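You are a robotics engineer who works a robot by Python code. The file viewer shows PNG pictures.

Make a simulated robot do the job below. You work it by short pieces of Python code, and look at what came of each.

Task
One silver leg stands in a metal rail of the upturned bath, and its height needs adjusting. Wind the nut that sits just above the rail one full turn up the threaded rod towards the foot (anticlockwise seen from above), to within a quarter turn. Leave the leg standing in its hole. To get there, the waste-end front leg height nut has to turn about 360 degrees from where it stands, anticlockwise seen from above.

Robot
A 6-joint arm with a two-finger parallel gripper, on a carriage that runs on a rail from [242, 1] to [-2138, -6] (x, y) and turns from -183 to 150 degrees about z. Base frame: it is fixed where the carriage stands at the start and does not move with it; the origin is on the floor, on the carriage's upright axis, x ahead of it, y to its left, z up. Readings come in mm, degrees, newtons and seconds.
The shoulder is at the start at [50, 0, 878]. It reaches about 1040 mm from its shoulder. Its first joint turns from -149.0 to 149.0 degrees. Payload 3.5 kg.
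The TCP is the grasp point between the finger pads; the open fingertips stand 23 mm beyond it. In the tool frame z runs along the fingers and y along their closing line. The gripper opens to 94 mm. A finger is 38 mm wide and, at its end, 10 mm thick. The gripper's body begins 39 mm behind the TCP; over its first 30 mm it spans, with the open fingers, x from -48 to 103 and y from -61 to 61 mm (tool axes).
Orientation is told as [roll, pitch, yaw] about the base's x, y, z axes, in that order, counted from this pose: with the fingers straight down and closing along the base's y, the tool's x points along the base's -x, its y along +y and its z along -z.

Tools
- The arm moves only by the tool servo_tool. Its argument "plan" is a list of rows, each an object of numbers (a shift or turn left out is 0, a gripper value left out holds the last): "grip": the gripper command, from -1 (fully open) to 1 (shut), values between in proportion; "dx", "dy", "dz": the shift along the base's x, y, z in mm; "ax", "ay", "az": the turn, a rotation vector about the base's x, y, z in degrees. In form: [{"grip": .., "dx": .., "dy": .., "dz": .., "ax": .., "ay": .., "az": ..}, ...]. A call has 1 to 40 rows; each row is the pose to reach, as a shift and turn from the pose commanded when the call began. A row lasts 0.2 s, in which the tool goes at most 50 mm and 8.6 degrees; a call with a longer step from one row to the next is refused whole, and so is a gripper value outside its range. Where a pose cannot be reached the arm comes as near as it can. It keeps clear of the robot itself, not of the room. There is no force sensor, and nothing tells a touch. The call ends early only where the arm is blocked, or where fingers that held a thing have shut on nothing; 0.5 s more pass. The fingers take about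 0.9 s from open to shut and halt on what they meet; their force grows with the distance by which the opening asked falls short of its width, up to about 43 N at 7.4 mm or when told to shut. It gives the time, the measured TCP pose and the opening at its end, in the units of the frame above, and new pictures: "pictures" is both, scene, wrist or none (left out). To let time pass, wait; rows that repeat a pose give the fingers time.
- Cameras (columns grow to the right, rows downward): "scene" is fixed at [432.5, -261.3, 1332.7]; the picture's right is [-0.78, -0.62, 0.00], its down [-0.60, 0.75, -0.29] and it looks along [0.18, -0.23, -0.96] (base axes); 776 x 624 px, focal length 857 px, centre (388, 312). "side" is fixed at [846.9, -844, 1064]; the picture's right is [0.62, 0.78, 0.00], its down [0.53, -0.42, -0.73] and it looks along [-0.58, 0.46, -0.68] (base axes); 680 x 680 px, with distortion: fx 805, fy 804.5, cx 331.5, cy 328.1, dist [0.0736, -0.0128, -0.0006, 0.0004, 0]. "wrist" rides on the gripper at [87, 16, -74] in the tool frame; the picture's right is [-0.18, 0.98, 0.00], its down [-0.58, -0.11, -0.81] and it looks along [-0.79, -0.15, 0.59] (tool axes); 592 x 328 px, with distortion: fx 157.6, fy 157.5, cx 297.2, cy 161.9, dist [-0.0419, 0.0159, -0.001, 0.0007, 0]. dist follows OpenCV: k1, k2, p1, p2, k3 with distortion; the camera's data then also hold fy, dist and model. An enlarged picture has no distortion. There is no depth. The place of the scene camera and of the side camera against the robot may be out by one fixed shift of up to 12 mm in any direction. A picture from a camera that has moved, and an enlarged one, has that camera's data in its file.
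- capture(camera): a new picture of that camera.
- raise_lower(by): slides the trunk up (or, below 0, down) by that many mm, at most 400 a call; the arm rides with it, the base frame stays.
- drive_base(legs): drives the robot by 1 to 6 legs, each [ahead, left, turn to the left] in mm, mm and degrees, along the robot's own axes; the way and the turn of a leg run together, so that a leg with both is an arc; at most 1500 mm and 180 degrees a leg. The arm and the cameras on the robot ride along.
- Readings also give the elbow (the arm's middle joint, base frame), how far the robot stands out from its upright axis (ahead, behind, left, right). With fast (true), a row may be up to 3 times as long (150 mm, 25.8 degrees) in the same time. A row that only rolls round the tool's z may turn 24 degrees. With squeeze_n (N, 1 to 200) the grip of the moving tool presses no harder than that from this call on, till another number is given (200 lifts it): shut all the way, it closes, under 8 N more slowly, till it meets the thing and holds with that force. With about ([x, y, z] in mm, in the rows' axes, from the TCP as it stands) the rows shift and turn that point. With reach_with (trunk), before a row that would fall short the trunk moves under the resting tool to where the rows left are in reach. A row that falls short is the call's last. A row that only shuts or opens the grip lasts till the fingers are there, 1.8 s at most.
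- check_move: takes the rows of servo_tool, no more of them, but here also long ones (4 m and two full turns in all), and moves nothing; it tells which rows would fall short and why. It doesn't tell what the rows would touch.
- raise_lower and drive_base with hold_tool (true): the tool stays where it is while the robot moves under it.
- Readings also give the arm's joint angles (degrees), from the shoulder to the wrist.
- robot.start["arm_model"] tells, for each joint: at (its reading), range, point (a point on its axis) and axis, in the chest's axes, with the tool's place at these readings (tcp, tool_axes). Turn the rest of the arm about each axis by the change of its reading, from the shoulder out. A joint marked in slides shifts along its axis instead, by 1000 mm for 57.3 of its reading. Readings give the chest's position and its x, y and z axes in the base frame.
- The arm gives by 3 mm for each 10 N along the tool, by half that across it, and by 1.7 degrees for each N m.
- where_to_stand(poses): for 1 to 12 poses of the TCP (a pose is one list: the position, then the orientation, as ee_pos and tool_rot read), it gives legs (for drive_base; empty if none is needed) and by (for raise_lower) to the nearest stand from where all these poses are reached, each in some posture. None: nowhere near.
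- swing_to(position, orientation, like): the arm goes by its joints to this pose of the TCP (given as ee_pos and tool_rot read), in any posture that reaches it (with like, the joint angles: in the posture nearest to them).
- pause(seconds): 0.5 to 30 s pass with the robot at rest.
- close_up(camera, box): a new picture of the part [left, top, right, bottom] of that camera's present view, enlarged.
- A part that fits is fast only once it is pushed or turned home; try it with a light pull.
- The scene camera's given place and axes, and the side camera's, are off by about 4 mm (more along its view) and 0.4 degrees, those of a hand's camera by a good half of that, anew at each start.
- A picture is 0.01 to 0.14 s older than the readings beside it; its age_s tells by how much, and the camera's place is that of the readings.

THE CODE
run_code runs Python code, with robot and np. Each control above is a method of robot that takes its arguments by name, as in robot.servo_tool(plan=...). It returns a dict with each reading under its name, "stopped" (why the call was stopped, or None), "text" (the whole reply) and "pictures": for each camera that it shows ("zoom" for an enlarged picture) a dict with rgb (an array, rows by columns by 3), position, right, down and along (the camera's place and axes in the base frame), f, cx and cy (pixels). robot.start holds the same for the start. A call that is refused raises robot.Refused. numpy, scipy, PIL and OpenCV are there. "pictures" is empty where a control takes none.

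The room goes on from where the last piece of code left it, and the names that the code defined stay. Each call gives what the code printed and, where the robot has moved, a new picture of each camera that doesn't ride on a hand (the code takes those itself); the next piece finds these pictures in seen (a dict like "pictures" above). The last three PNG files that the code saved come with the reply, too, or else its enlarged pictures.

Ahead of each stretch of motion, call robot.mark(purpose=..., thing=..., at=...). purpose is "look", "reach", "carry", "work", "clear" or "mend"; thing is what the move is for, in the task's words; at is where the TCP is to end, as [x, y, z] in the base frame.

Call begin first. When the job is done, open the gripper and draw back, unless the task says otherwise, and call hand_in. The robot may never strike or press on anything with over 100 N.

Request:
begin()

```text
The code runs in /workdir/runs/start0.
clock: 0.0
ee_pos: [105.6, -596.4, 706.7]
tool_rot: [-0.1, 0.1, -0.1]
grip_width: 93.7
joint angles: [84.7, 0.0, 5.7, 5.7, 0.0, -89.9, -84.7]
elbow: [95.7, -498.1, 877.2]
trunk travel left (down, up): [-403.0, 567.0]
robot x, y, heading: [0.8, 0.8, -0.1]
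stands out: [452.0, 2348.0, 232.0, 658.0]
chest position: [0.6, -0.1, 878.4]
chest axes: [[1.0, 0.0, 0.0], [0.0, 1.0, 0.0], [0.0, 0.0, 1.0]]
at 0 s; pictures: scene, side
```

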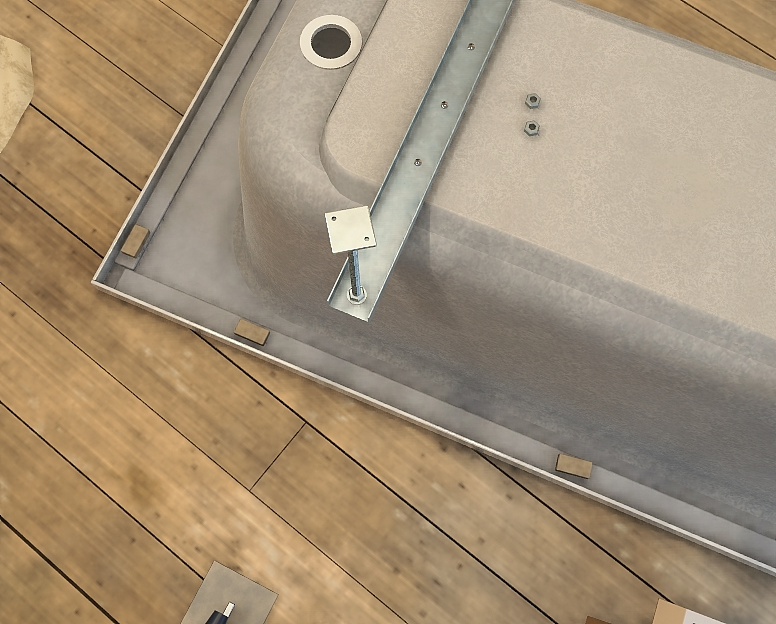

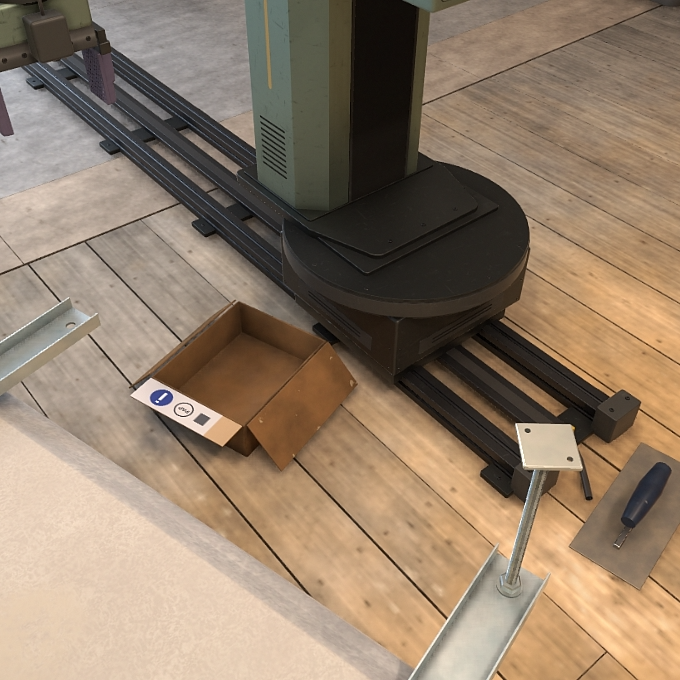

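```python
import pprint
s=robot.start
for k,v in s.items():
    if k not in('pictures',): print(k, v)
for c,p in s['pictures'].items(): print(c,{k:v for k,v in p.items() if k!='rgb'})
from PIL import Image
z1=robot.close_up(camera='scene',box=[305,195,435,330])
z2=robot.close_up(camera='side',box=[460,525,570,635])
w=robot.capture(camera='wrist')
for n,r in (('z1',z1),('z2',z2),('w',w)):
    for c,p in r['pictures'].items():
        print(n,c,p['rgb'].shape,{k:v for k,v in p.items() if k!='rgb'})
        Image.fromarray(p['rgb']).save(n+'.png')
```

```text
stopped None
text clock: 0.0
ee_pos: [105.6, -596.4, 706.7]
tool_rot: [-0.1, 0.1, -0.1]
grip_width: 93.7
joint angles: [84.7, 0.0, 5.7, 5.7, 0.0, -89.9, -84.7]
elbow: [95.7, -498.1, 877.2]
trunk travel left (down, up): [-403.0, 567.0]
robot x, y, heading: [0.8, 0.8, -0.1]
stands out: [452.0, 2348.0, 232.0, 658.0]
chest position: [0.6, -0.1, 878.4]
chest axes: [[1.0, 0.0, 0.0], [0.0, 1.0, 0.0], [0.0, 0.0, 1.0]]
clock 0.0
ee_pos [105.6, -596.4, 706.7]
tool_rot [-0.1, 0.1, -0.1]
grip_width 93.7
joint angles [84.7, 0.0, 5.7, 5.7, 0.0, -89.9, -84.7]
elbow [95.7, -498.1, 877.2]
trunk travel left (down, up) [-403.0, 567.0]
robot x, y, heading [0.8, 0.8, -0.1]
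stands out [452.0, 2348.0, 232.0, 658.0]
chest position [0.6, -0.1, 878.4]
chest axes [[1.0, 0.0, 0.0], [0.0, 1.0, 0.0], [0.0, 0.0, 1.0]]
arm_model {'at': [84.68, 0.0, 5.7, 5.7, 0.02, -89.93, -84.72], 'range': [[-147.0, 147.0], [0.0, 0.0], [0.0, 14.0], [0.0, 14.0], [-164.0, 164.0], [-115.0, 115.0], [-172.0, 172.0]], 'point': [[50.0, 0.0, -110.0], [50.0, 0.0, 0.0], [85.2, -377.9, 0.0], [96.3, -496.9, 0.0], [96.3, -496.9, 0.0], [105.5, -596.4, 0.0], [105.6, -596.5, -65.0]], 'axis': [[0.0, 0.0, -1.0], [0.0, 0.0, 0.0], [0.0927, -0.9957, 0.0], [0.0927, -0.9957, 0.0], [0.0927, -0.9957, 0.0], [-0.9957, -0.0927, -0.0003], [0.0005, -0.0012, -1.0]], 'slides': [False, False, True, True, False, False, False], 'tcp': [105.6, -596.7, -172.0], 'tool_axes': [[-1.0, -0.0006, -0.0005], [-0.0006, 1.0, -0.0012], [0.0005, -0.0012, -1.0]]}
scene {'position': array([ 432.5, -261.3, 1332.7]), 'right': array([-0.7809, -0.6246,  0.    ]), 'down': array([-0.5972,  0.7468, -0.2927]), 'along': array([ 0.1828, -0.2286, -0.9562]), 'f': 857.2, 'cx': 388.0, 'cy': 312.0, 'age_s': 0.106}
wrist {'position': array([  18.6, -580.6,  779.4]), 'right': array([ 0.1838,  0.9829, -0.0018]), 'down': array([ 0.5813, -0.1073,  0.8066]), 'along': array([ 0.7927, -0.1494, -0.5912]), 'f': 157.6, 'cx': 297.2, 'cy': 161.9, 'fy': 157.5, 'dist': array([-0.0419,  0.0159, -0.001 ,  0.0007,  0.    ]), 'model': 'radial', 'age_s': 0.103}
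side {'position': array([ 846.9, -844. , 1064. ]), 'right': array([0.6212, 0.7836, 0.    ]), 'down': array([ 0.5319, -0.4217, -0.7343]), 'along': array([-0.5754,  0.4562, -0.6788]), 'f': 805.0, 'cx': 331.5, 'cy': 328.1, 'fy': 804.5, 'dist': array([ 0.0736, -0.0128, -0.0006,  0.0004,  0.    ]), 'model': 'radial', 'age_s': 0.104}
z1 zoom (624, 776, 3) {'position': array([ 432.5, -261.3, 1332.7]), 'right': array([-0.7809, -0.6246,  0.    ]), 'down': array([-0.5972,  0.7468, -0.2927]), 'along': array([ 0.1828, -0.2286, -0.9562]), 'f': 3962.2, 'cx': 471.2, 'cy': 540.8, 'age_s': 0.106}
z2 zoom (680, 680, 3) {'position': array([ 846.9, -844. , 1064. ]), 'right': array([0.6212, 0.7836, 0.    ]), 'down': array([ 0.5319, -0.4217, -0.7343]), 'along': array([-0.5754,  0.4562, -0.6788]), 'f': 5023.1, 'cx': -792.7, 'cy': -1216.3, 'age_s': 0.104}
w wrist (328, 592, 3) {'position': array([  18.6, -580.6,  779.4]), 'right': array([ 0.1838,  0.9829, -0.0018]), 'down': array([ 0.5813, -0.1073,  0.8066]), 'along': array([ 0.7927, -0.1494, -0.5912]), 'f': 157.6, 'cx': 297.2, 'cy': 161.9, 'fy': 157.5, 'dist': array([-0.0419,  0.0159, -0.001 ,  0.0007,  0.    ]), 'model': 'radial', 'age_s': 0.103}
at 0 s; pictures: z1.png, z2.png, w.png
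```

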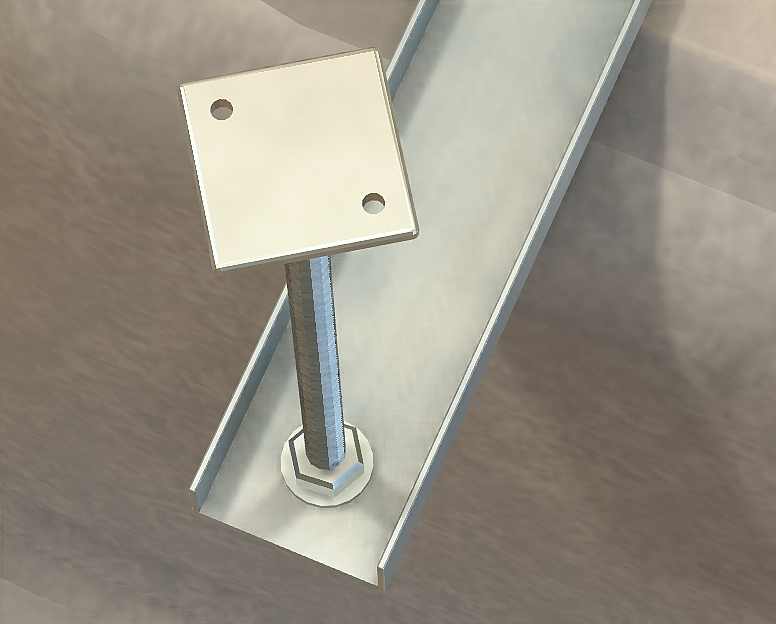

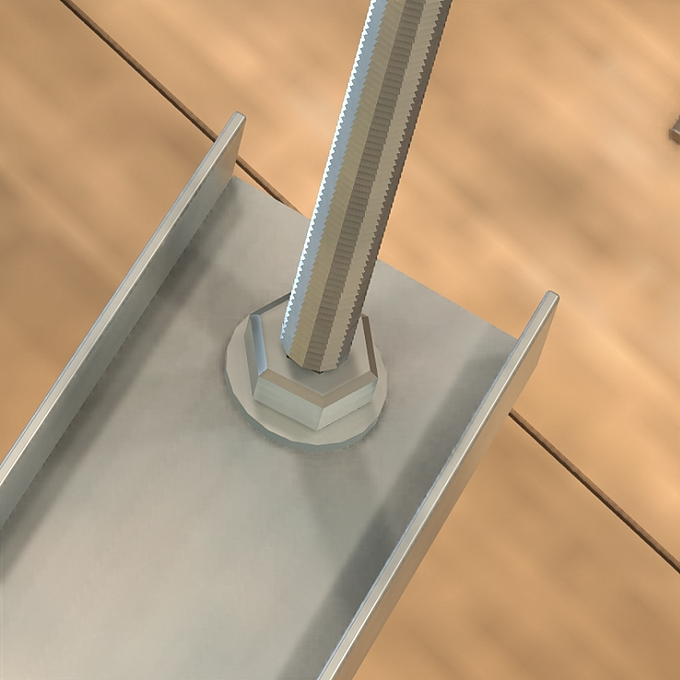

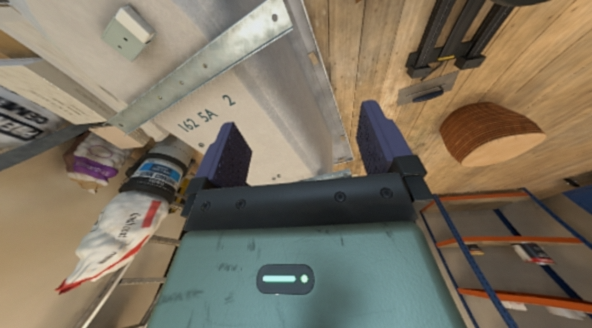

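```python
Z={}
def cu(name,cam,box):
    r=robot.close_up(camera=cam,box=box); p=r['pictures']['zoom']; Z[name]=p
    Image.fromarray(p['rgb']).save(name+'.png'); print(name,p['f'],p['cx'],p['cy'],p['rgb'].shape); return p
Z['z1']=z1['pictures']['zoom'];Z['z2']=z2['pictures']['zoom']
cu('a','scene',[320,265,392,325])
cu('b','side',[490,400,610,520])
cu('c','side',[400,400,680,680])
```

```text
a 8915.0 720.8 488.8 (624, 776, 3)
b 4581.3 -893.2 -406.0 (680, 680, 3)
c 1979.5 -165.7 -174.9 (680, 680, 3)
at 0 s; pictures: a.png, b.png, c.png
```

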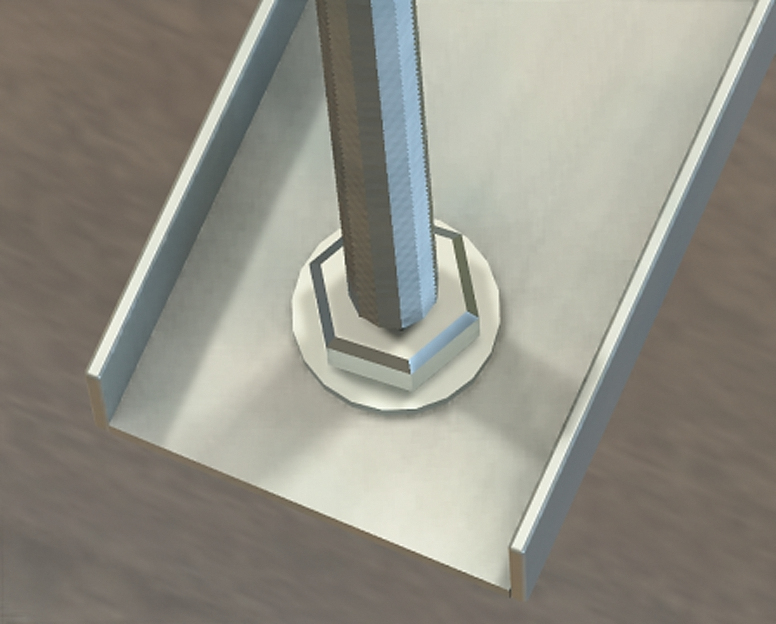

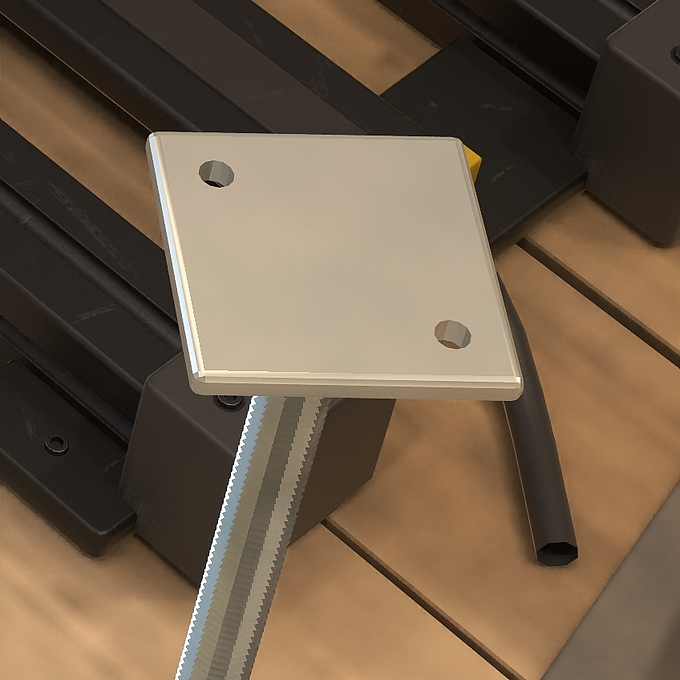

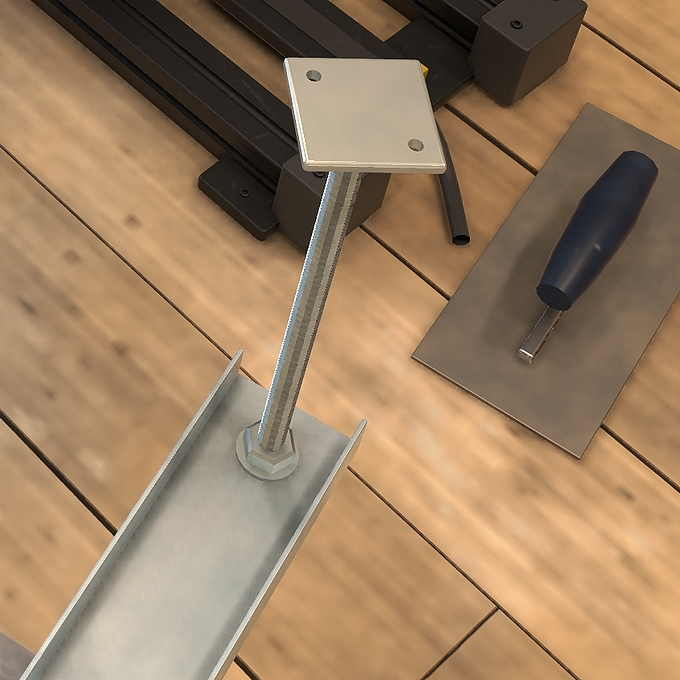

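```python
import cv2
def ray(p,u,v):
    if 'dist' in p:
        K=np.array([[p['f'],0,p['cx']],[0,p.get('fy',p['f']),p['cy']],[0,0,1]])
        x,y=cv2.undistortPoints(np.array([[[u,v]]],float),K,np.array(p['dist']))[0,0]
    else: x,y=(u-p['cx'])/p['f'],(v-p['cy'])/p['f']
    d=np.array(p['along'])+x*np.array(p['right'])+y*np.array(p['down'])
    return np.array(p['position'],float),d/np.linalg.norm(d)
def tri(*obs):
    A=np.zeros((3,3));b=np.zeros(3);R=[]
    for p,u,v in obs:
        o,d=ray(p,u,v);M=np.eye(3)-np.outer(d,d);A+=M;b+=M@o;R.append((o,M))
    X=np.linalg.solve(A,b);return X,[ (M@(X-o)).round(1) for o,M in R]
def onz(p,u,v,z):
    o,d=ray(p,u,v);return o+d*(z-o[2])/d[2]
def proj(p,X):
    d=np.array(X,float)-p['position'];c=np.array([d@p['right'],d@p['down'],d@p['along']])
    if 'dist' in p:
        K=np.array([[p['f'],0,p['cx']],[0,p.get('fy',p['f']),p['cy']],[0,0,1]])
        return cv2.projectPoints(c[None],np.zeros(3),np.zeros(3),K,np.array(p['dist']))[0][0,0]
    return np.array([p['cx']+p['f']*c[0]/c[2],p['cy']+p['f']*c[1]/c[2]])
np.set_printoptions(suppress=True,precision=2)
for n,o in dict(wallA=((Z['a'],93,375),(Z['z2'],553,293)),wallB=((Z['a'],518,550),(Z['z2'],239,114)),floorB=((Z['a'],511,592),(Z['z2'],233,177)),
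  h1=((Z['z1'],221,109),(Z['b'],452,334)),h2=((Z['z1'],373,203),(Z['b'],216,174)),
  washer=((Z['a'],396,311),(Z['z2'],306,373)),nuttop=((Z['a'],393,288),(Z['z2'],314,343)),
  f1=((Z['z1'],181,86),(Z['b'],520,380)),f2=((Z['z1'],377,49),(Z['b'],196,375)),f3=((Z['z1'],417,233),(Z['b'],151,133)),f4=((Z['z1'],216,269),(Z['b'],459,139))).items():
    print(n,*tri(*o))
```

```text
wallA [ 667.93 -450.6   410.61] [array([-2.1, -1.4, -0.3]), array([2.1, 1.4, 0.3])]
wallB [ 619.36 -464.19  410.56] [array([-2.2, -1.5, -0.1]), array([2.2, 1.5, 0.1])]
floorB [ 620.42 -463.5   394.07] [array([-2.1, -1.4, -0.1]), array([2.1, 1.4, 0.1])]
h1 [ 667.89 -478.57  594.47] [array([-1.9, -1.3, -0.2]), array([1.9, 1.3, 0.2])]
h2 [ 631.16 -482.03  594.42] [array([-1.9, -1.3, -0.1]), array([1.9, 1.3, 0.1])]
washer [ 650.21 -480.25  396.22] [array([-2.1, -1.5, -0.2]), array([2.1, 1.5, 0.2])]
nuttop [ 650.17 -480.22  404.46] [array([-2.2, -1.5, -0.2]), array([2.2, 1.5, 0.2])]
f1 [ 677.72 -477.38  594.05] [array([-1.7, -1.1, -0.2]), array([1.7, 1.1, 0.2])]
f2 [ 651.74 -508.8   593.8 ] [array([-2. , -1.4, -0.1]), array([2. , 1.4, 0.1])]
f3 [ 620.51 -482.8   593.53] [array([-1.9, -1.3, -0.1]), array([1.9, 1.3, 0.1])]
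f4 [ 646.9  -451.55  593.9 ] [array([-1.8, -1.2, -0.2]), array([1.8, 1.2, 0.2])]
at 0 s; pictures: none, as the robot has not moved
```

```python
cu('g','side',[0,0,150,150])
cu('gw','wrist',[170,80,450,240])
cu('g2','side',[65,30,140,110])
```

```text
g 3702.0 1502.2 1486.8 (680, 680, 3)
gw 314.3 270.0 167.4 (328, 592, 3)
g2 6949.0 2291.7 2539.2 (680, 680, 3)
at 0 s; pictures: g.png, gw.png, g2.png
```

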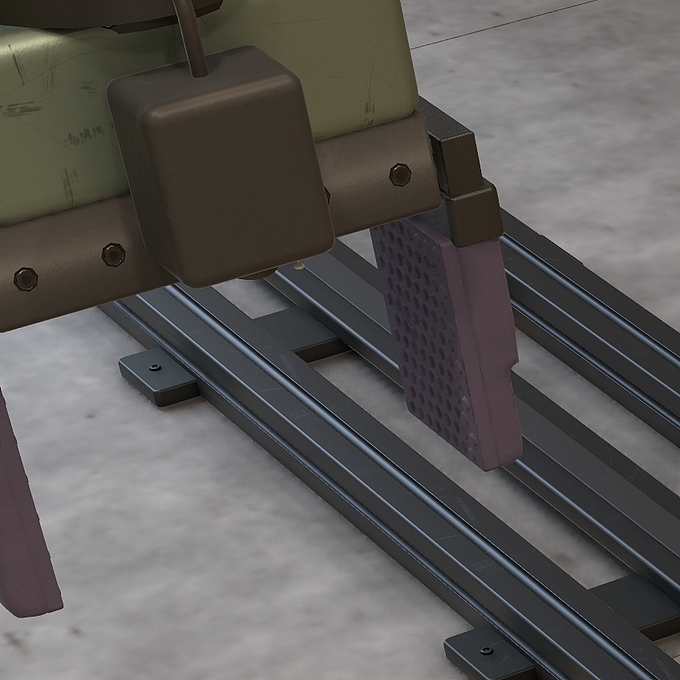

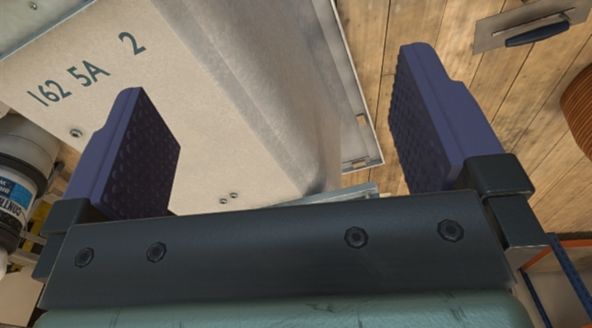

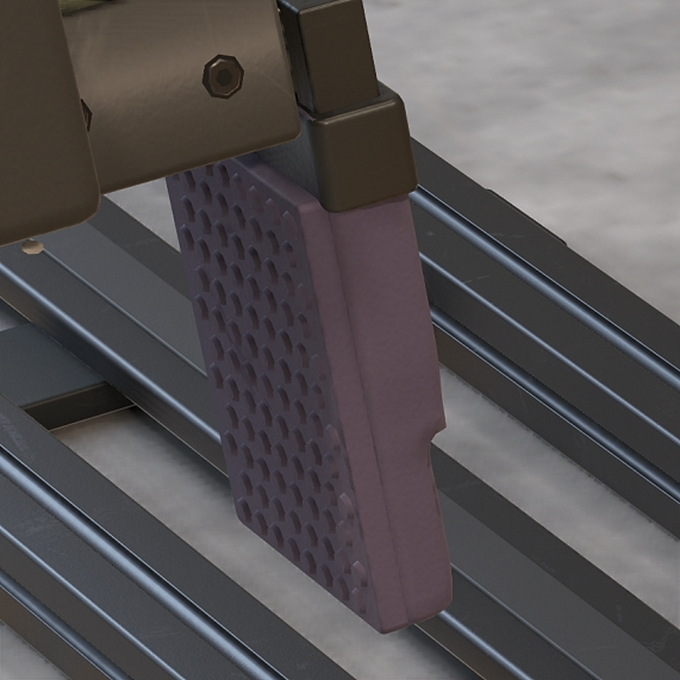

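```python
from scipy.spatial.transform import Rotation as Rot
R0=np.array([[-1,0,0],[0,1,0],[0,0,-1.]])
def Rof(rpy): return Rot.from_euler('xyz',rpy,degrees=True).as_matrix()@R0
def rpyof(R): return Rot.from_matrix(R@R0.T).as_euler('xyz',degrees=True)
P=np.array(s['ee_pos']);R=Rof(s['tool_rot'])
def ontool(p,u,v,ax,val,P=P,R=R):
    o,d=ray(p,u,v);o=R.T@(o-P);d=R.T@d;return o+d*(val-o[ax])/d[ax]
print('side, inner face')
for uv in [(240,521),(382,633),(298,208),(166,178)]: print(uv,ontool(Z['g2'],*uv,1,46.85))
print('side, x=-19 face')
for uv in [(382,633),(452,605),(432,440),(445,428),(410,200),(330,210),(417,185),(400,95),(380,90),(362,0)]: print(uv,ontool(Z['g2'],*uv,0,-19))
print('wrist')
for uv in [(401,47),(388,122),(411,192),(452,180)]: print(uv,ontool(Z['gw'],*uv,1,46.85))
for uv in [(141,88),(180,149),(166,214),(100,200)]: print(uv,ontool(Z['gw'],*uv,1,-46.85))
for uv in [(401,47),(429,43),(450,80),(463,83),(503,152),(517,155),(535,190),(549,246),(141,88),(122,90),(103,128),(93,133),(63,197)]: print(uv,ontool(Z['gw'],*uv,0,19))
for t in [(-19,46.85,23),(19,46.85,23),(-19,-46.85,23),(19,-46.85,23),(-19,56.85,23),(19,56.85,23),(-19,-56.85,23)]:
    X=P+R@np.array(t);print(t,proj(Z['g2'],X),proj(Z['g'],X),proj(Z['gw'],X))
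```

```text
side, inner face
(240, 521) [32.97 46.85 37.34]
(382, 633) [-4.77 46.85 36.76]
(298, 208) [ -5.07  46.85 -15.84]
(166, 178) [33.31 46.85 -5.91]
side, x=-19 face
(382, 633) [-19.    41.17  29.13]
(452, 605) [-19.    50.3   28.49]
(432, 440) [-19.    51.7    8.34]
(445, 428) [-19.    53.54   7.42]
(410, 200) [-19.   54.5 -19.6]
(330, 210) [-19.    44.94 -21.08]
(417, 185) [-19.    55.65 -21.04]
(400, 95) [-19.    55.63 -31.45]
(380, 90) [-19.    53.42 -32.61]
(362, 0) [-19.    53.31 -42.84]
wrist
(401, 47) [20.43 46.85 20.08]
(388, 122) [-15.46  46.85  20.55]
(411, 192) [-13.86  46.85 -14.81]
(452, 180) [ 18.01  46.85 -30.79]
(141, 88) [ 18.9  -46.85  22.07]
(180, 149) [-17.42 -46.85  21.58]
(166, 214) [-17.55 -46.85 -12.49]
(100, 200) [ 18.84 -46.85 -26.79]
(401, 47) [19.   47.52 22.06]
(429, 43) [19.   56.32 21.85]
(450, 80) [19.   56.77  2.75]
(463, 83) [19.   59.66  0.73]
(503, 152) [ 19.    59.96 -24.94]
(517, 155) [ 19.    62.48 -26.22]
(535, 190) [ 19.    61.98 -35.93]
(549, 246) [ 19.    58.8  -48.55]
(141, 88) [ 19.   -46.76  21.93]
(122, 90) [ 19.   -54.81  22.54]
(103, 128) [ 19.   -56.06   2.88]
(93, 133) [ 19.   -59.25   1.07]
(63, 197) [ 19.   -59.74 -24.48]
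(-19, 46.85, 23) [417.15 570.27] [503.56 437.87] [385.74 123.59]
(19, 46.85, 23) [269.3  452.23] [424.79 374.99] [398.18  45.7 ]
(-19, -46.85, 23) [-355.16  817.14] [ 92.12 569.39] [181.87 148.78]
(19, -46.85, 23) [-489.61  685.84] [ 20.49 499.44] [141.48  86.2 ]
(-19, 56.85, 23) [494.78 545.46] [544.91 424.66] [409.96 120.6 ]
(19, 56.85, 23) [345.7  428.72] [465.49 362.46] [429.57  40.74]
(-19, -56.85, 23) [-442.71  845.13] [ 45.48 584.3 ] [162.3 151.2]
at 0 s; pictures: none, as the robot has not moved
```

```python
def crop(p,box,k,name,pts=(),grid=None):
    im=cv2.resize(p['rgb'][box[1]:box[3],box[0]:box[2]],None,fx=k,fy=k,interpolation=cv2.INTER_CUBIC).copy()
    if grid:
        for u in range((box[0]//grid+1)*grid,box[2],grid):
            x=int((u-box[0]+.5)*k);cv2.line(im,(x,0),(x,8),(255,0,0),1);cv2.putText(im,str(u),(x-12,20),0,.4,(255,0,0))
        for v in range((box[1]//grid+1)*grid,box[3],grid):
            y=int((v-box[1]+.5)*k);cv2.line(im,(0,y),(8,y),(255,0,0),1);cv2.putText(im,str(v),(10,y+4),0,.4,(255,0,0))
    for u,v in pts: cv2.circle(im,(int((u-box[0]+.5)*k),int((v-box[1]+.5)*k)),3,(255,0,0),1)
    Image.fromarray(im).save(name+'.png')
va=[(311,263),(327,347),(410,373),(478,317),(461,234)]
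vs=[(246,317),(257,378),(322,403),(377,377),(367,316)]
crop(Z['a'],(280,200,520,430),3,'na',va,20);crop(Z['z2'],(210,270,400,460),4,'ns',vs,20)
for p,V in ((Z['a'],va),(Z['z2'],vs)):
    X=np.array([onz(p,*v,403.5) for v in V])[:,:2];c=(X[0]+X[3]+X[1]+X[4])/4
    print(c,np.linalg.norm(X-c,axis=1),np.degrees(np.arctan2(*(X-c).T[::-1]))%60)
# rail walls
for n,p,a,b in (('A',Z['z1'],(193,490),(424,0)),('B',Z['z1'],(381,567),(637,0)),('A',Z['z2'],(553,293),(324,679)),('B',Z['z2'],(239,114),(0,476))):
    A=onz(p,*a,410.6);B=onz(p,*b,410.6);print(n,A,B,np.degrees(np.arctan2(*(A-B)[1::-1])))
# bath silhouette plane
sd=s['pictures']['side'];o,d1=ray(sd,30,405);o,d2=ray(sd,405,662);n=np.cross(d1,d2);n/=np.linalg.norm(n)
for off in (0,20,40,60,80):
    q=np.array([650,-480])+off*np.array([.27,-.963]);print(off,o[2]-((q-o[:2])@n[:2])/n[2])
# box on hand
g=dict(Z['g']);g['position']=g['position']+np.array([-1.8,6.7,6.0])
for uv in [(145,112),(300,78),(335,245),(185,285)]: print(uv,ontool(g,*uv,0,-48))
for uv in [(107,85),(145,255)]: print(uv,ontool(g,*uv,1,-19))
```

```text
[ 652.36 -478.87] [9.7  9.81 9.72 9.72 9.75] [19.75 20.57 19.46 20.08 20.49]
[ 647.95 -482.01] [10.02 10.    8.89  9.88 10.14] [23.02 21.26 21.85 22.58 20.83]
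A [ 669.97 -449.43  410.6 ] [ 707.86 -586.45  410.6 ] 105.45722164761008
B [ 621.73 -462.87  410.6 ] [ 665.61 -620.24  410.6 ] 105.5795712529352
A [ 665.9  -452.14  410.6 ] [ 685.16 -521.84  410.6 ] 105.45096646511185
B [ 617.24 -465.8   410.6 ] [ 636.55 -535.15  410.6 ] 105.56152054350049
0 125.71341918326118
20 172.26158324632604
40 218.809747309391
60 265.357911372456
80 311.90607543552085
(145, 112) [-48.   -16.05 -82.77]
(300, 78) [-48.    14.68 -81.55]
(335, 245) [-48.    14.34 -48.55]
(185, 285) [-48.   -16.66 -49.12]
(107, 85) [-39.34 -19.   -85.83]
(145, 255) [-36.05 -19.   -51.53]
at 0 s; pictures: na.png, ns.png
```

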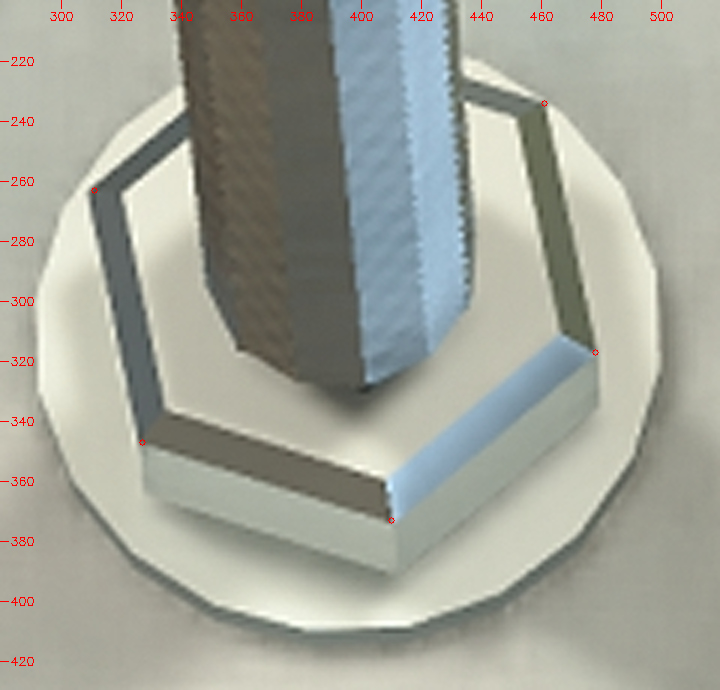

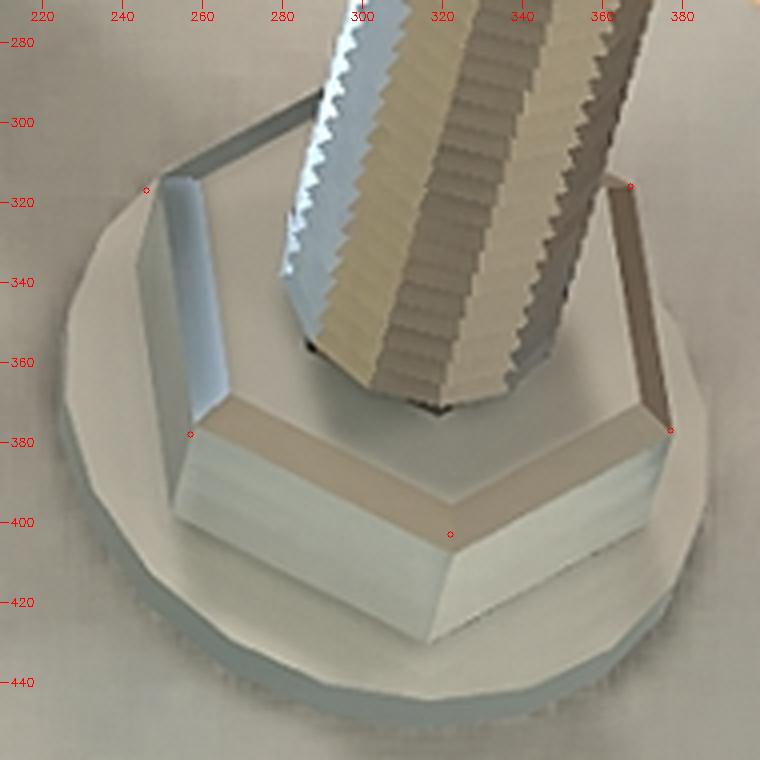

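```python
from scipy.optimize import least_squares
am=s['arm_model']
def fk(q):
    T=np.eye(4)
    for i in range(7):
        a=np.array(am['axis'][i]);p=np.array(am['point'][i]);d=q[i]-am['at'][i];M=np.eye(4)
        if am['slides'][i]: M[:3,3]=a*d*1000/57.3
        elif a.any():
            r=Rot.from_rotvec(a/np.linalg.norm(a)*np.radians(d)).as_matrix();M[:3,:3]=r;M[:3,3]=p-r@p
        T=T@M
    return T[:3,:3]@np.array(am['tcp'])+T[:3,3],T[:3,:3]@np.array(am['tool_axes']).T
def Rt(psi,th):
    u=np.array([np.cos(np.radians(psi)),np.sin(np.radians(psi)),0]);k=np.array([0,0,1.]);t=np.radians(th)
    z=-np.sin(t)*u-np.cos(t)*k;x=np.cos(t)*u-np.sin(t)*k;return np.c_[x,np.cross(z,x),z]
def pose(C,psi,th=51,c=-2.2):
    u=np.array([np.cos(np.radians(psi)),np.sin(np.radians(psi)),0]);R=Rt(psi,th)
    return np.array(C,float)+c*u-R@np.array([19,0,23.]),R
def ik(P,R,bx,x0):
    def f(x):
        p,r=fk([x[0],0,x[1],x[1],x[2],x[3],x[4]])
        return np.r_[p+[bx,0,x[5]]-P,200*Rot.from_matrix(r@R.T).as_rotvec()]
    return least_squares(f,x0).x
C0=np.array([647,-475,404.])
for bx in (0,150,235):
    x=np.array([40,5,0,-40,0,540.]);out={}
    for rng in ((140.5,170.5,200.5),(140.5,110.5,80.5,50.5,20.5)):
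        x=np.array([40,5,0,-40,0,540.])
        for psi in rng:
            x=ik(*pose(C0,psi),bx,x);out[psi]=x
    print(bx)
    for k in sorted(out): print('  ',k,out[k])
ps=[[*pose(C0,a)[0],*rpyof(pose(C0,a)[1])] for a in (20.5,50.5,80.5,110.5,140.5,170.5,200.5)]
print(np.array(ps))
print(robot.where_to_stand(poses=np.array(ps).tolist())['text'])
```

```text
0
   20.5 [  30.47   12.66  -43.81 -119.3   117.02  541.54]
   50.5 [ 28.34  10.82 -50.47 -98.65  97.07 541.53]
   80.5 [ 28.72   8.78 -49.39 -75.18  77.62 541.52]
   110.5 [ 32.25   7.13 -36.78 -51.79  50.39 541.51]
   140.5 [ 38.29   6.46  -1.5  -39.02   1.93 541.5 ]
   170.5 [ 44.42   7.05  35.25 -50.42 -47.97 541.51]
   200.5 [ 48.16   8.65  48.99 -73.57 -76.19 541.52]
150
   20.5 [  36.56    9.07  -46.03 -114.99  112.17  541.53]
   50.5 [ 34.63   7.15 -50.9  -93.78  93.06 541.53]
   80.5 [ 35.86   5.14 -47.9  -69.81  72.67 541.52]
   110.5 [ 40.96   3.67 -30.54 -46.94  40.83 541.51]
   140.5 [ 48.66   3.33  11.11 -39.89 -14.37 541.5 ]
   170.5 [ 55.44   4.27  41.58 -57.29 -58.66 541.51]
   200.5 [ 58.68   6.08  50.49 -81.61 -83.14 541.52]
235
   20.5 [  41.03    7.17  -47.35 -111.74  108.84  541.53]
   50.5 [ 39.4    5.2  -51.   -90.08  90.06 541.53]
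   80.5 [ 41.43   3.24 -46.35 -65.73  68.58 541.52]
   110.5 [ 47.81   1.93 -24.54 -43.77  32.29 541.51]
   140.5 [ 56.55   1.85  19.9  -42.02 -25.98 541.5 ]
   170.5 [ 63.4    3.03  44.93 -62.75 -65.35 541.51]
   200.5 [ 65.96   4.95  50.94 -87.25 -87.78 541.52]
[[ 650.48 -473.7   433.24    0.    -51.   -159.5 ]
 [ 649.36 -472.13  433.24    0.    -51.   -129.5 ]
 [ 647.61 -471.33  433.24    0.    -51.    -99.5 ]
 [ 645.7  -471.52  433.24    0.    -51.    -69.5 ]
 [ 644.13 -472.64  433.24    0.    -51.    -39.5 ]
 [ 643.33 -474.39  433.24    0.    -51.     -9.5 ]
 [ 643.52 -476.3   433.24    0.    -51.     20.5 ]]
legs: None
by: None
at 0 s; pictures: scene, side
```

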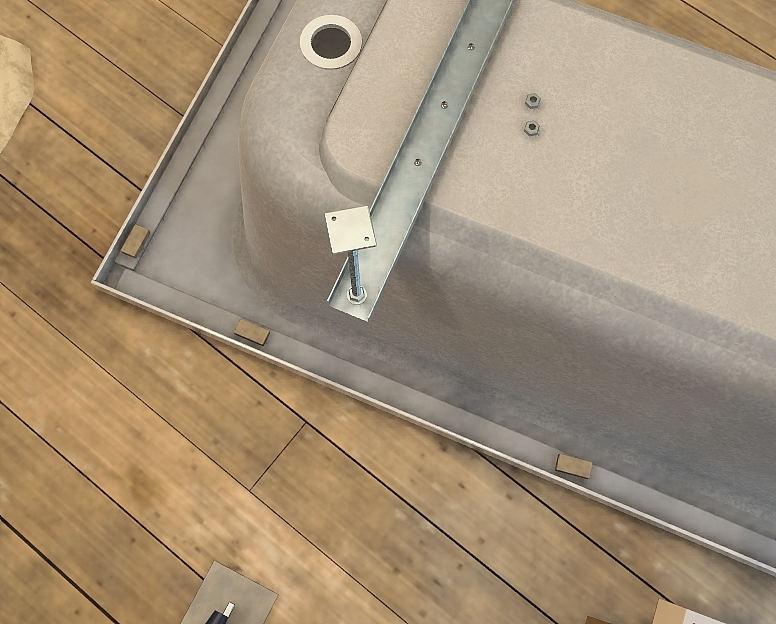

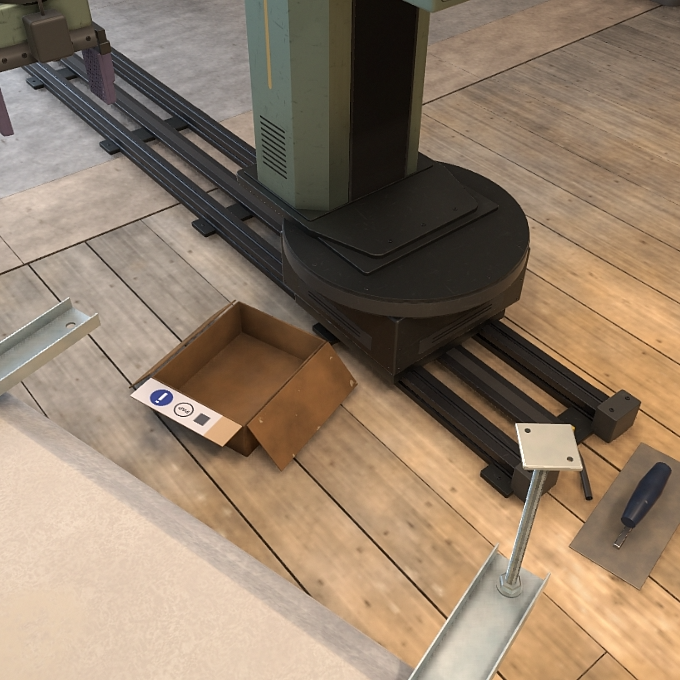

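```python
def pl(a,th=51,C=C0): 
    P,R=pose(C,a,th);return [*map(float,P),*map(float,rpyof(R))]
for A in ([20.5],[30],[40],[50.5],[80.5],[140.5],[200.5],[230],[260.5],[80.5,110,140.5,170,200.5],[50,80.5,110,140.5,170,200.5],[35,80.5,110,140.5,170,200.5]):
    r=robot.where_to_stand(poses=[pl(a) for a in A]);print(A,r['text'].replace('\n','; '))
```

```text
[20.5] legs: None; by: None
[30] legs: None; by: None
[40] legs: None; by: None
[50.5] legs: None; by: None
[80.5] legs: None; by: None
[140.5] legs: None; by: None
[200.5] legs: None; by: None
[230] legs: None; by: None
[260.5] legs: None; by: None
[80.5, 110, 140.5, 170, 200.5] legs: None; by: None
[50, 80.5, 110, 140.5, 170, 200.5] legs: None; by: None
[35, 80.5, 110, 140.5, 170, 200.5] legs: None; by: None
at 0 s; pictures: scene, side
```

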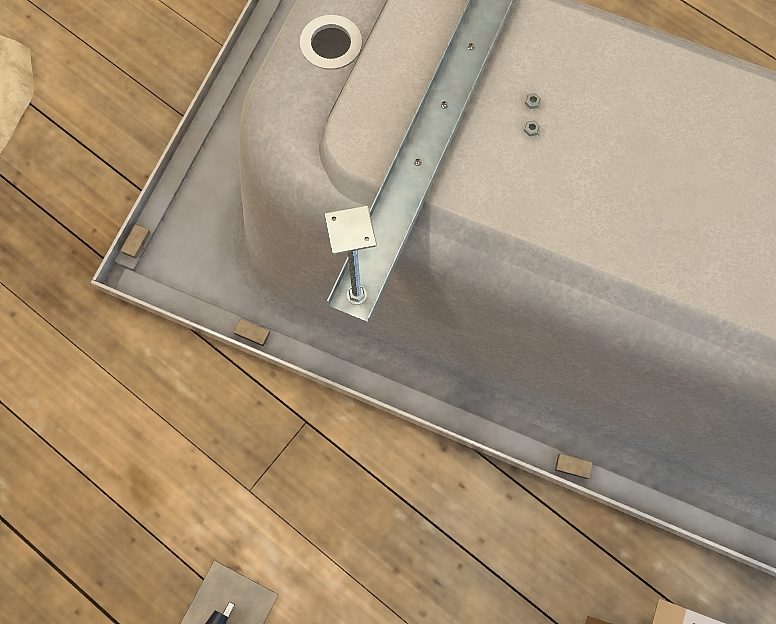

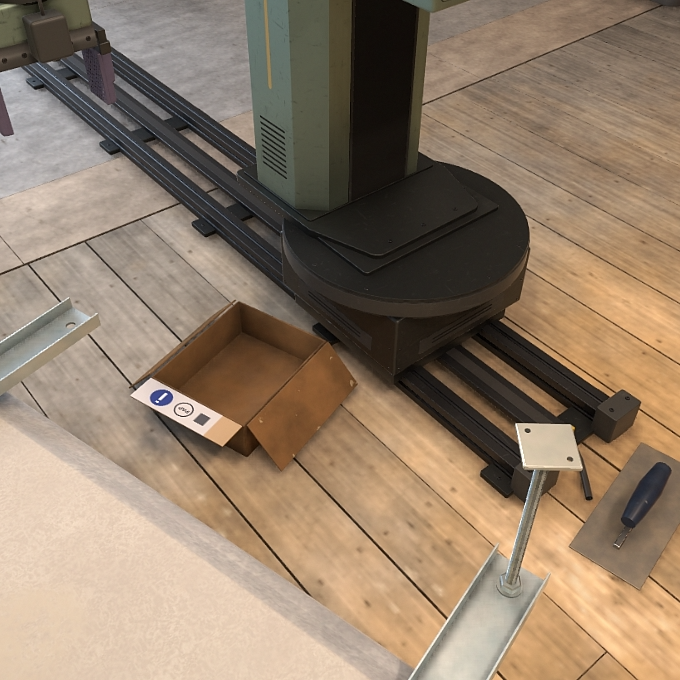

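```python
Pc=np.array(s['ee_pos']);Rc=Rof(s['tool_rot'])
def row(P,R,P0=None,Rr=None,grip=None):
    P0=Pc if P0 is None else P0;Rr=Rc if Rr is None else Rr
    d=P-P0;a=Rot.from_matrix(R@Rr.T).as_rotvec(degrees=True)
    r=dict(zip(('dx','dy','dz','ax','ay','az'),map(float,[*d,*a])))
    if grip is not None:r['grip']=float(grip)
    return r
print(robot.check_move(plan=[dict(dz=-50),dict(dz=-100),dict(dz=-200)])['text'])
print(robot.check_move(plan=[row(*pose(C0,140.5))])['text'])
up=np.array([0,0,878.4-541.5])
print(robot.check_move(plan=[row(*pose(C0+up,a)) for a in (200.5,170,140.5,110,80.5,60,50,40,35,30,25,20.5)])['text'])
for A in ([140.5],[20.5],[20.5,50,80.5,110,140.5,170,200.5]):
    r=robot.where_to_stand(poses=[pl(a,C=C0+up) for a in A]);print(A,r['text'].replace('\n','; '))
```

```text
would fall short: row 1, 2, 3 (row 1: the arm can't take that pose from this posture; short by 49.0 mm and 0.0 degrees; the last pose is in reach with the trunk moved by -200.0 mm; with reach_with the robot looks for a place from which the rows are in reach)
would fall short: row 1 (row 1: the arm can't take that pose from this posture; short by 614.0 mm and 64.0 degrees; no clear posture reaches the last pose from here; with reach_with the robot looks for a place from which the rows are in reach)
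would fall short: row 1, 2, 12 (row 1: the arm can't take that pose from this posture; short by 543.0 mm and 53.0 degrees; no clear posture reaches the last pose from here; with reach_with the robot looks for a place from which the rows are in reach)
[140.5] legs: []; by: 0.0
[20.5] legs: [[222.1, 0.7, 0.0]]; by: 0.0
[20.5, 50, 80.5, 110, 140.5, 170, 200.5] legs: [[222.1, 0.7, 0.0]]; by: 0.0
at 0 s; pictures: scene, side
```

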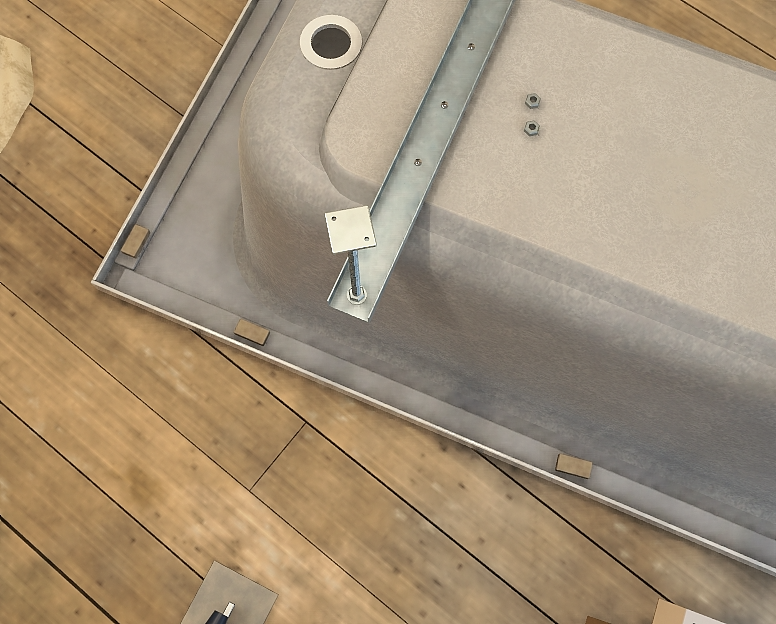

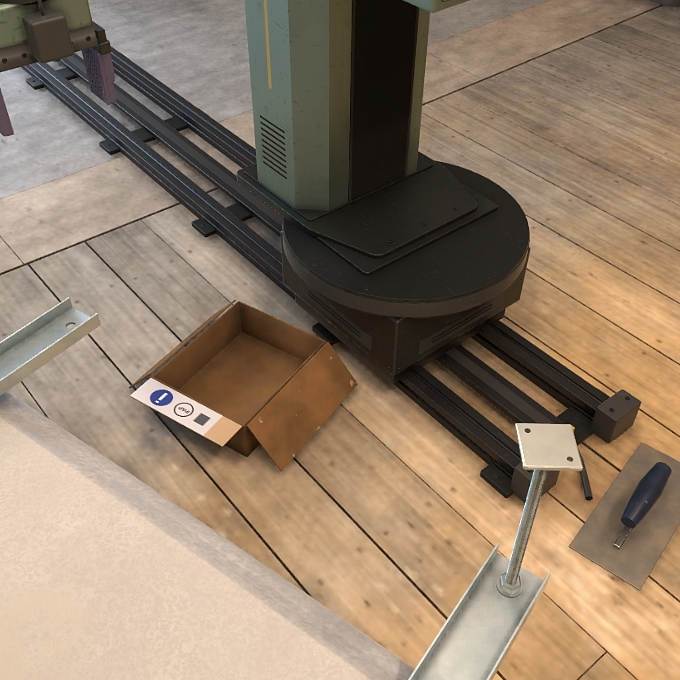

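```python
for dz in (-200,-300,-350,-400):
    r=robot.where_to_stand(poses=[pl(a,C=C0+up+[0,0,dz]) for a in [20.5,50,80.5,110,140.5,170,200.5]]);print(dz,r['text'].replace('\n','; '))
for th in (49,51,53,55,57):
    print(th,ik(*pose(C0,20.5,th),230,np.array([41,7,-47,-111,108,541.])))
# cardboard box and track end against the carriage
for n,uv,z in (('box flap',(355,382),60),('box corner',(325,343),100),('box corner',(237,302),100),('carriage corner',(397,385),40),('stop',(520,470),80)): print(n,onz(sd,*uv,z))
```

```text
-200 legs: [[222.1, 0.7, 0.0]]; by: -200.0
-300 legs: [[222.1, 0.7, 0.0]]; by: -300.0
-350 legs: None; by: None
-400 legs: [[222.1, 0.7, 0.0]]; by: -400.0
49 [  41.12    7.21  -45.35 -111.02  109.51  546.32]
51 [  40.74    7.28  -47.27 -111.96  109.05  541.53]
53 [  40.38    7.35  -49.22 -112.87  108.52  536.58]
55 [  40.04    7.41  -51.2  -113.76  107.95  531.46]
57 [  39.71    7.47  -53.2  -114.63  107.31  526.19]
box flap [ 127.47 -222.25   60.  ]
box corner [  52.53 -228.53  100.  ]
box corner [-132.52 -287.73  100.  ]
carriage corner [ 163.99 -157.18   40.  ]
stop [ 435.57 -156.05   80.  ]
at 0 s; pictures: scene, side
```

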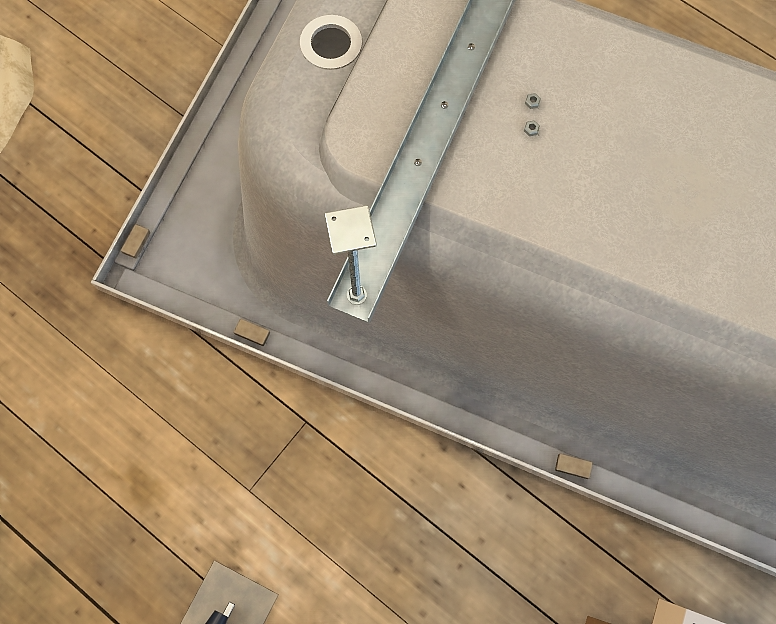

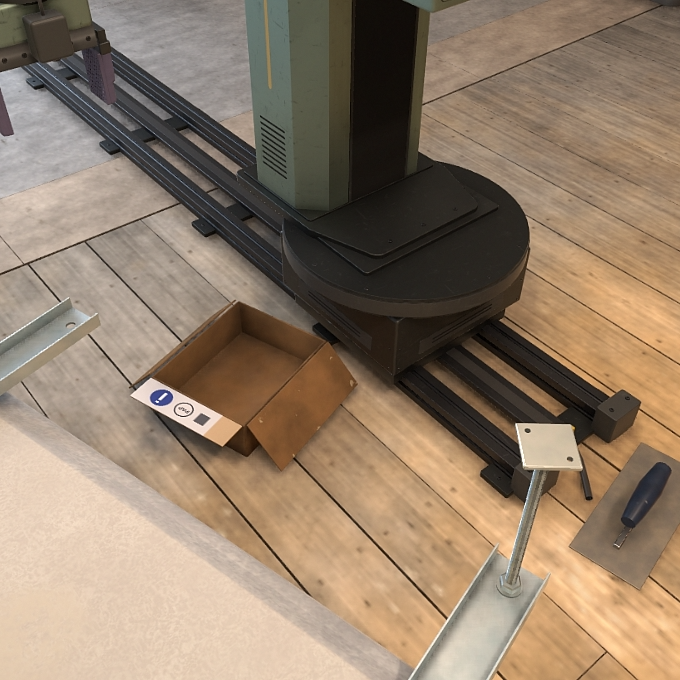

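```python
def show(r): print(r['text'] if isinstance(r,dict) else r, '| stopped:',r['stopped'])
def gcmd(w): return 1-2*w/94
Ppre,Rpre=pose(C0+[0,0,25],105.5,51,75)
robot.mark(purpose='reach',thing='height nut',at=Ppre.round(1).tolist())
r=robot.drive_base(legs=[[230,0.7,0]]);show(r)
CAL=[(r,robot.capture(camera='side')['pictures']['side'],r['pictures'].get('scene'))]
Pc=np.array(r['ee_pos']);Rc=Rof(r['tool_rot'])
W0=Pc-172*Rc[:,2];W1=Ppre-172*Rpre[:,2];W1[2]=W0[2];print(W0,W1)
rv=Rot.from_matrix(Rpre@Rc.T).as_rotvec();N=15;plan=[]
def ease(N,k=2):
    w=np.minimum(1,np.minimum(np.arange(1,N+1),np.arange(N,0,-1))/(k+1));return np.cumsum(w)/w.sum()
for t in ease(N):
    Ri=Rot.from_rotvec(rv*t).as_matrix()@Rc;plan.append(row(W0+(W1-W0)*t+172*Ri[:,2],Ri,grip=gcmd(94+(40-94)*t)))
print(robot.check_move(plan=plan)['text'])
```

```text
clock: 1.8
ee_pos: [334.5, -595.6, 706.2]
tool_rot: [-0.1, 0.1, -0.1]
grip_width: 93.7
joint angles: [84.7, 0.0, 5.7, 5.7, 0.0, -89.9, -84.7]
elbow: [328.8, -495.8, 878.9]
trunk travel left (down, up): [-403.0, 567.0]
robot x, y, heading: [228.0, 2.1, -0.2]
stands out: [223.0, 2578.0, 232.0, 658.0]
chest position: [229.5, 1.4, 878.2]
chest axes: [[1.0, 0.0, 0.0], [0.0, 1.0, -0.0001], [0.0, 0.0001, 1.0]] | stopped: None
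[ 334.8 -595.3  878.2] [ 589.65 -268.22  878.2 ]
every row is in reach
at 2 s; pictures: scene, side
```

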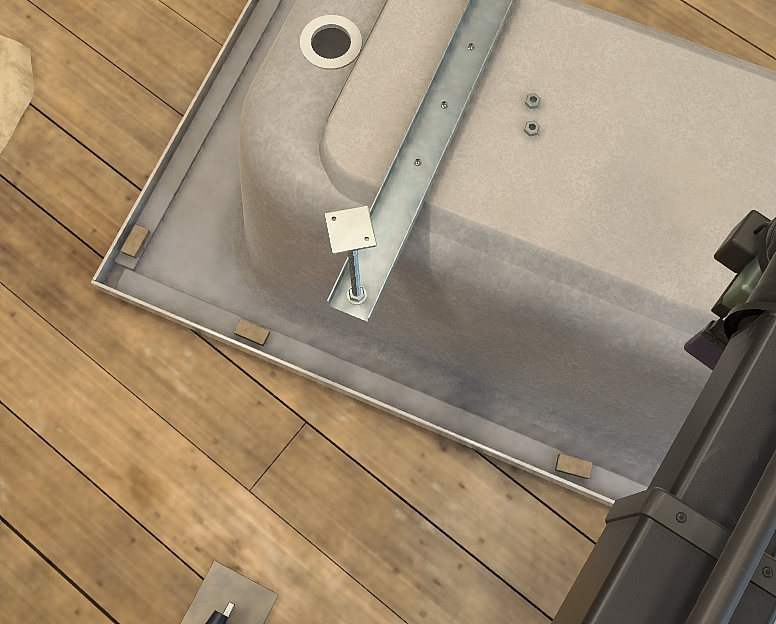

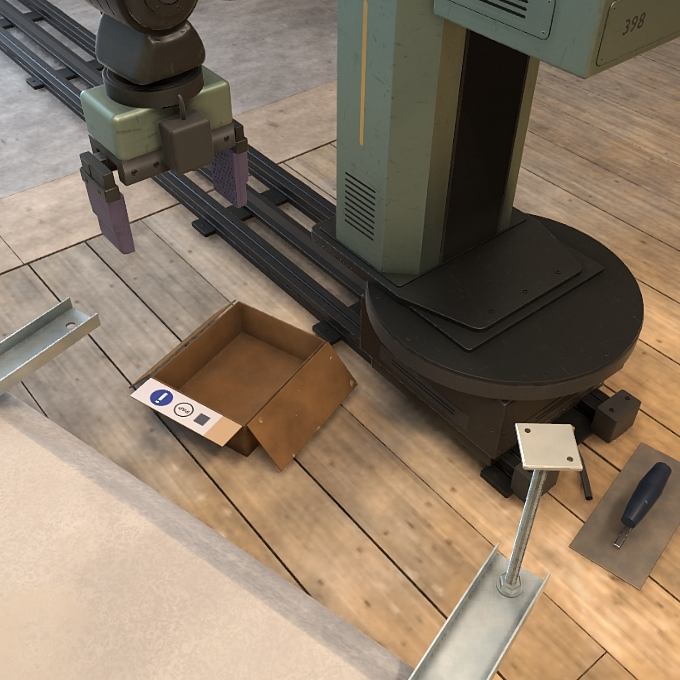

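```python
POSE={'g2':(np.array(s['ee_pos']),Rof(s['tool_rot']),93.7),'g':(np.array(s['ee_pos']),Rof(s['tool_rot']),93.7)}
cu('h','side',[70,80,260,270]);POSE['h']=(Pc.copy(),Rc.copy(),93.7)
cu('hs','scene',[660,200,776,380]);POSE['hs']=POSE['h']
w=robot.capture(camera='wrist')['pictures']['wrist'];Image.fromarray(w['rgb']).resize((1184,656)).save('w.png')
```

```text
h 2901.5 935.6 887.8 (680, 680, 3)
hs 2971.7 -569.1 388.3 (624, 776, 3)
at 2 s; pictures: h.png, hs.png, w.png
```

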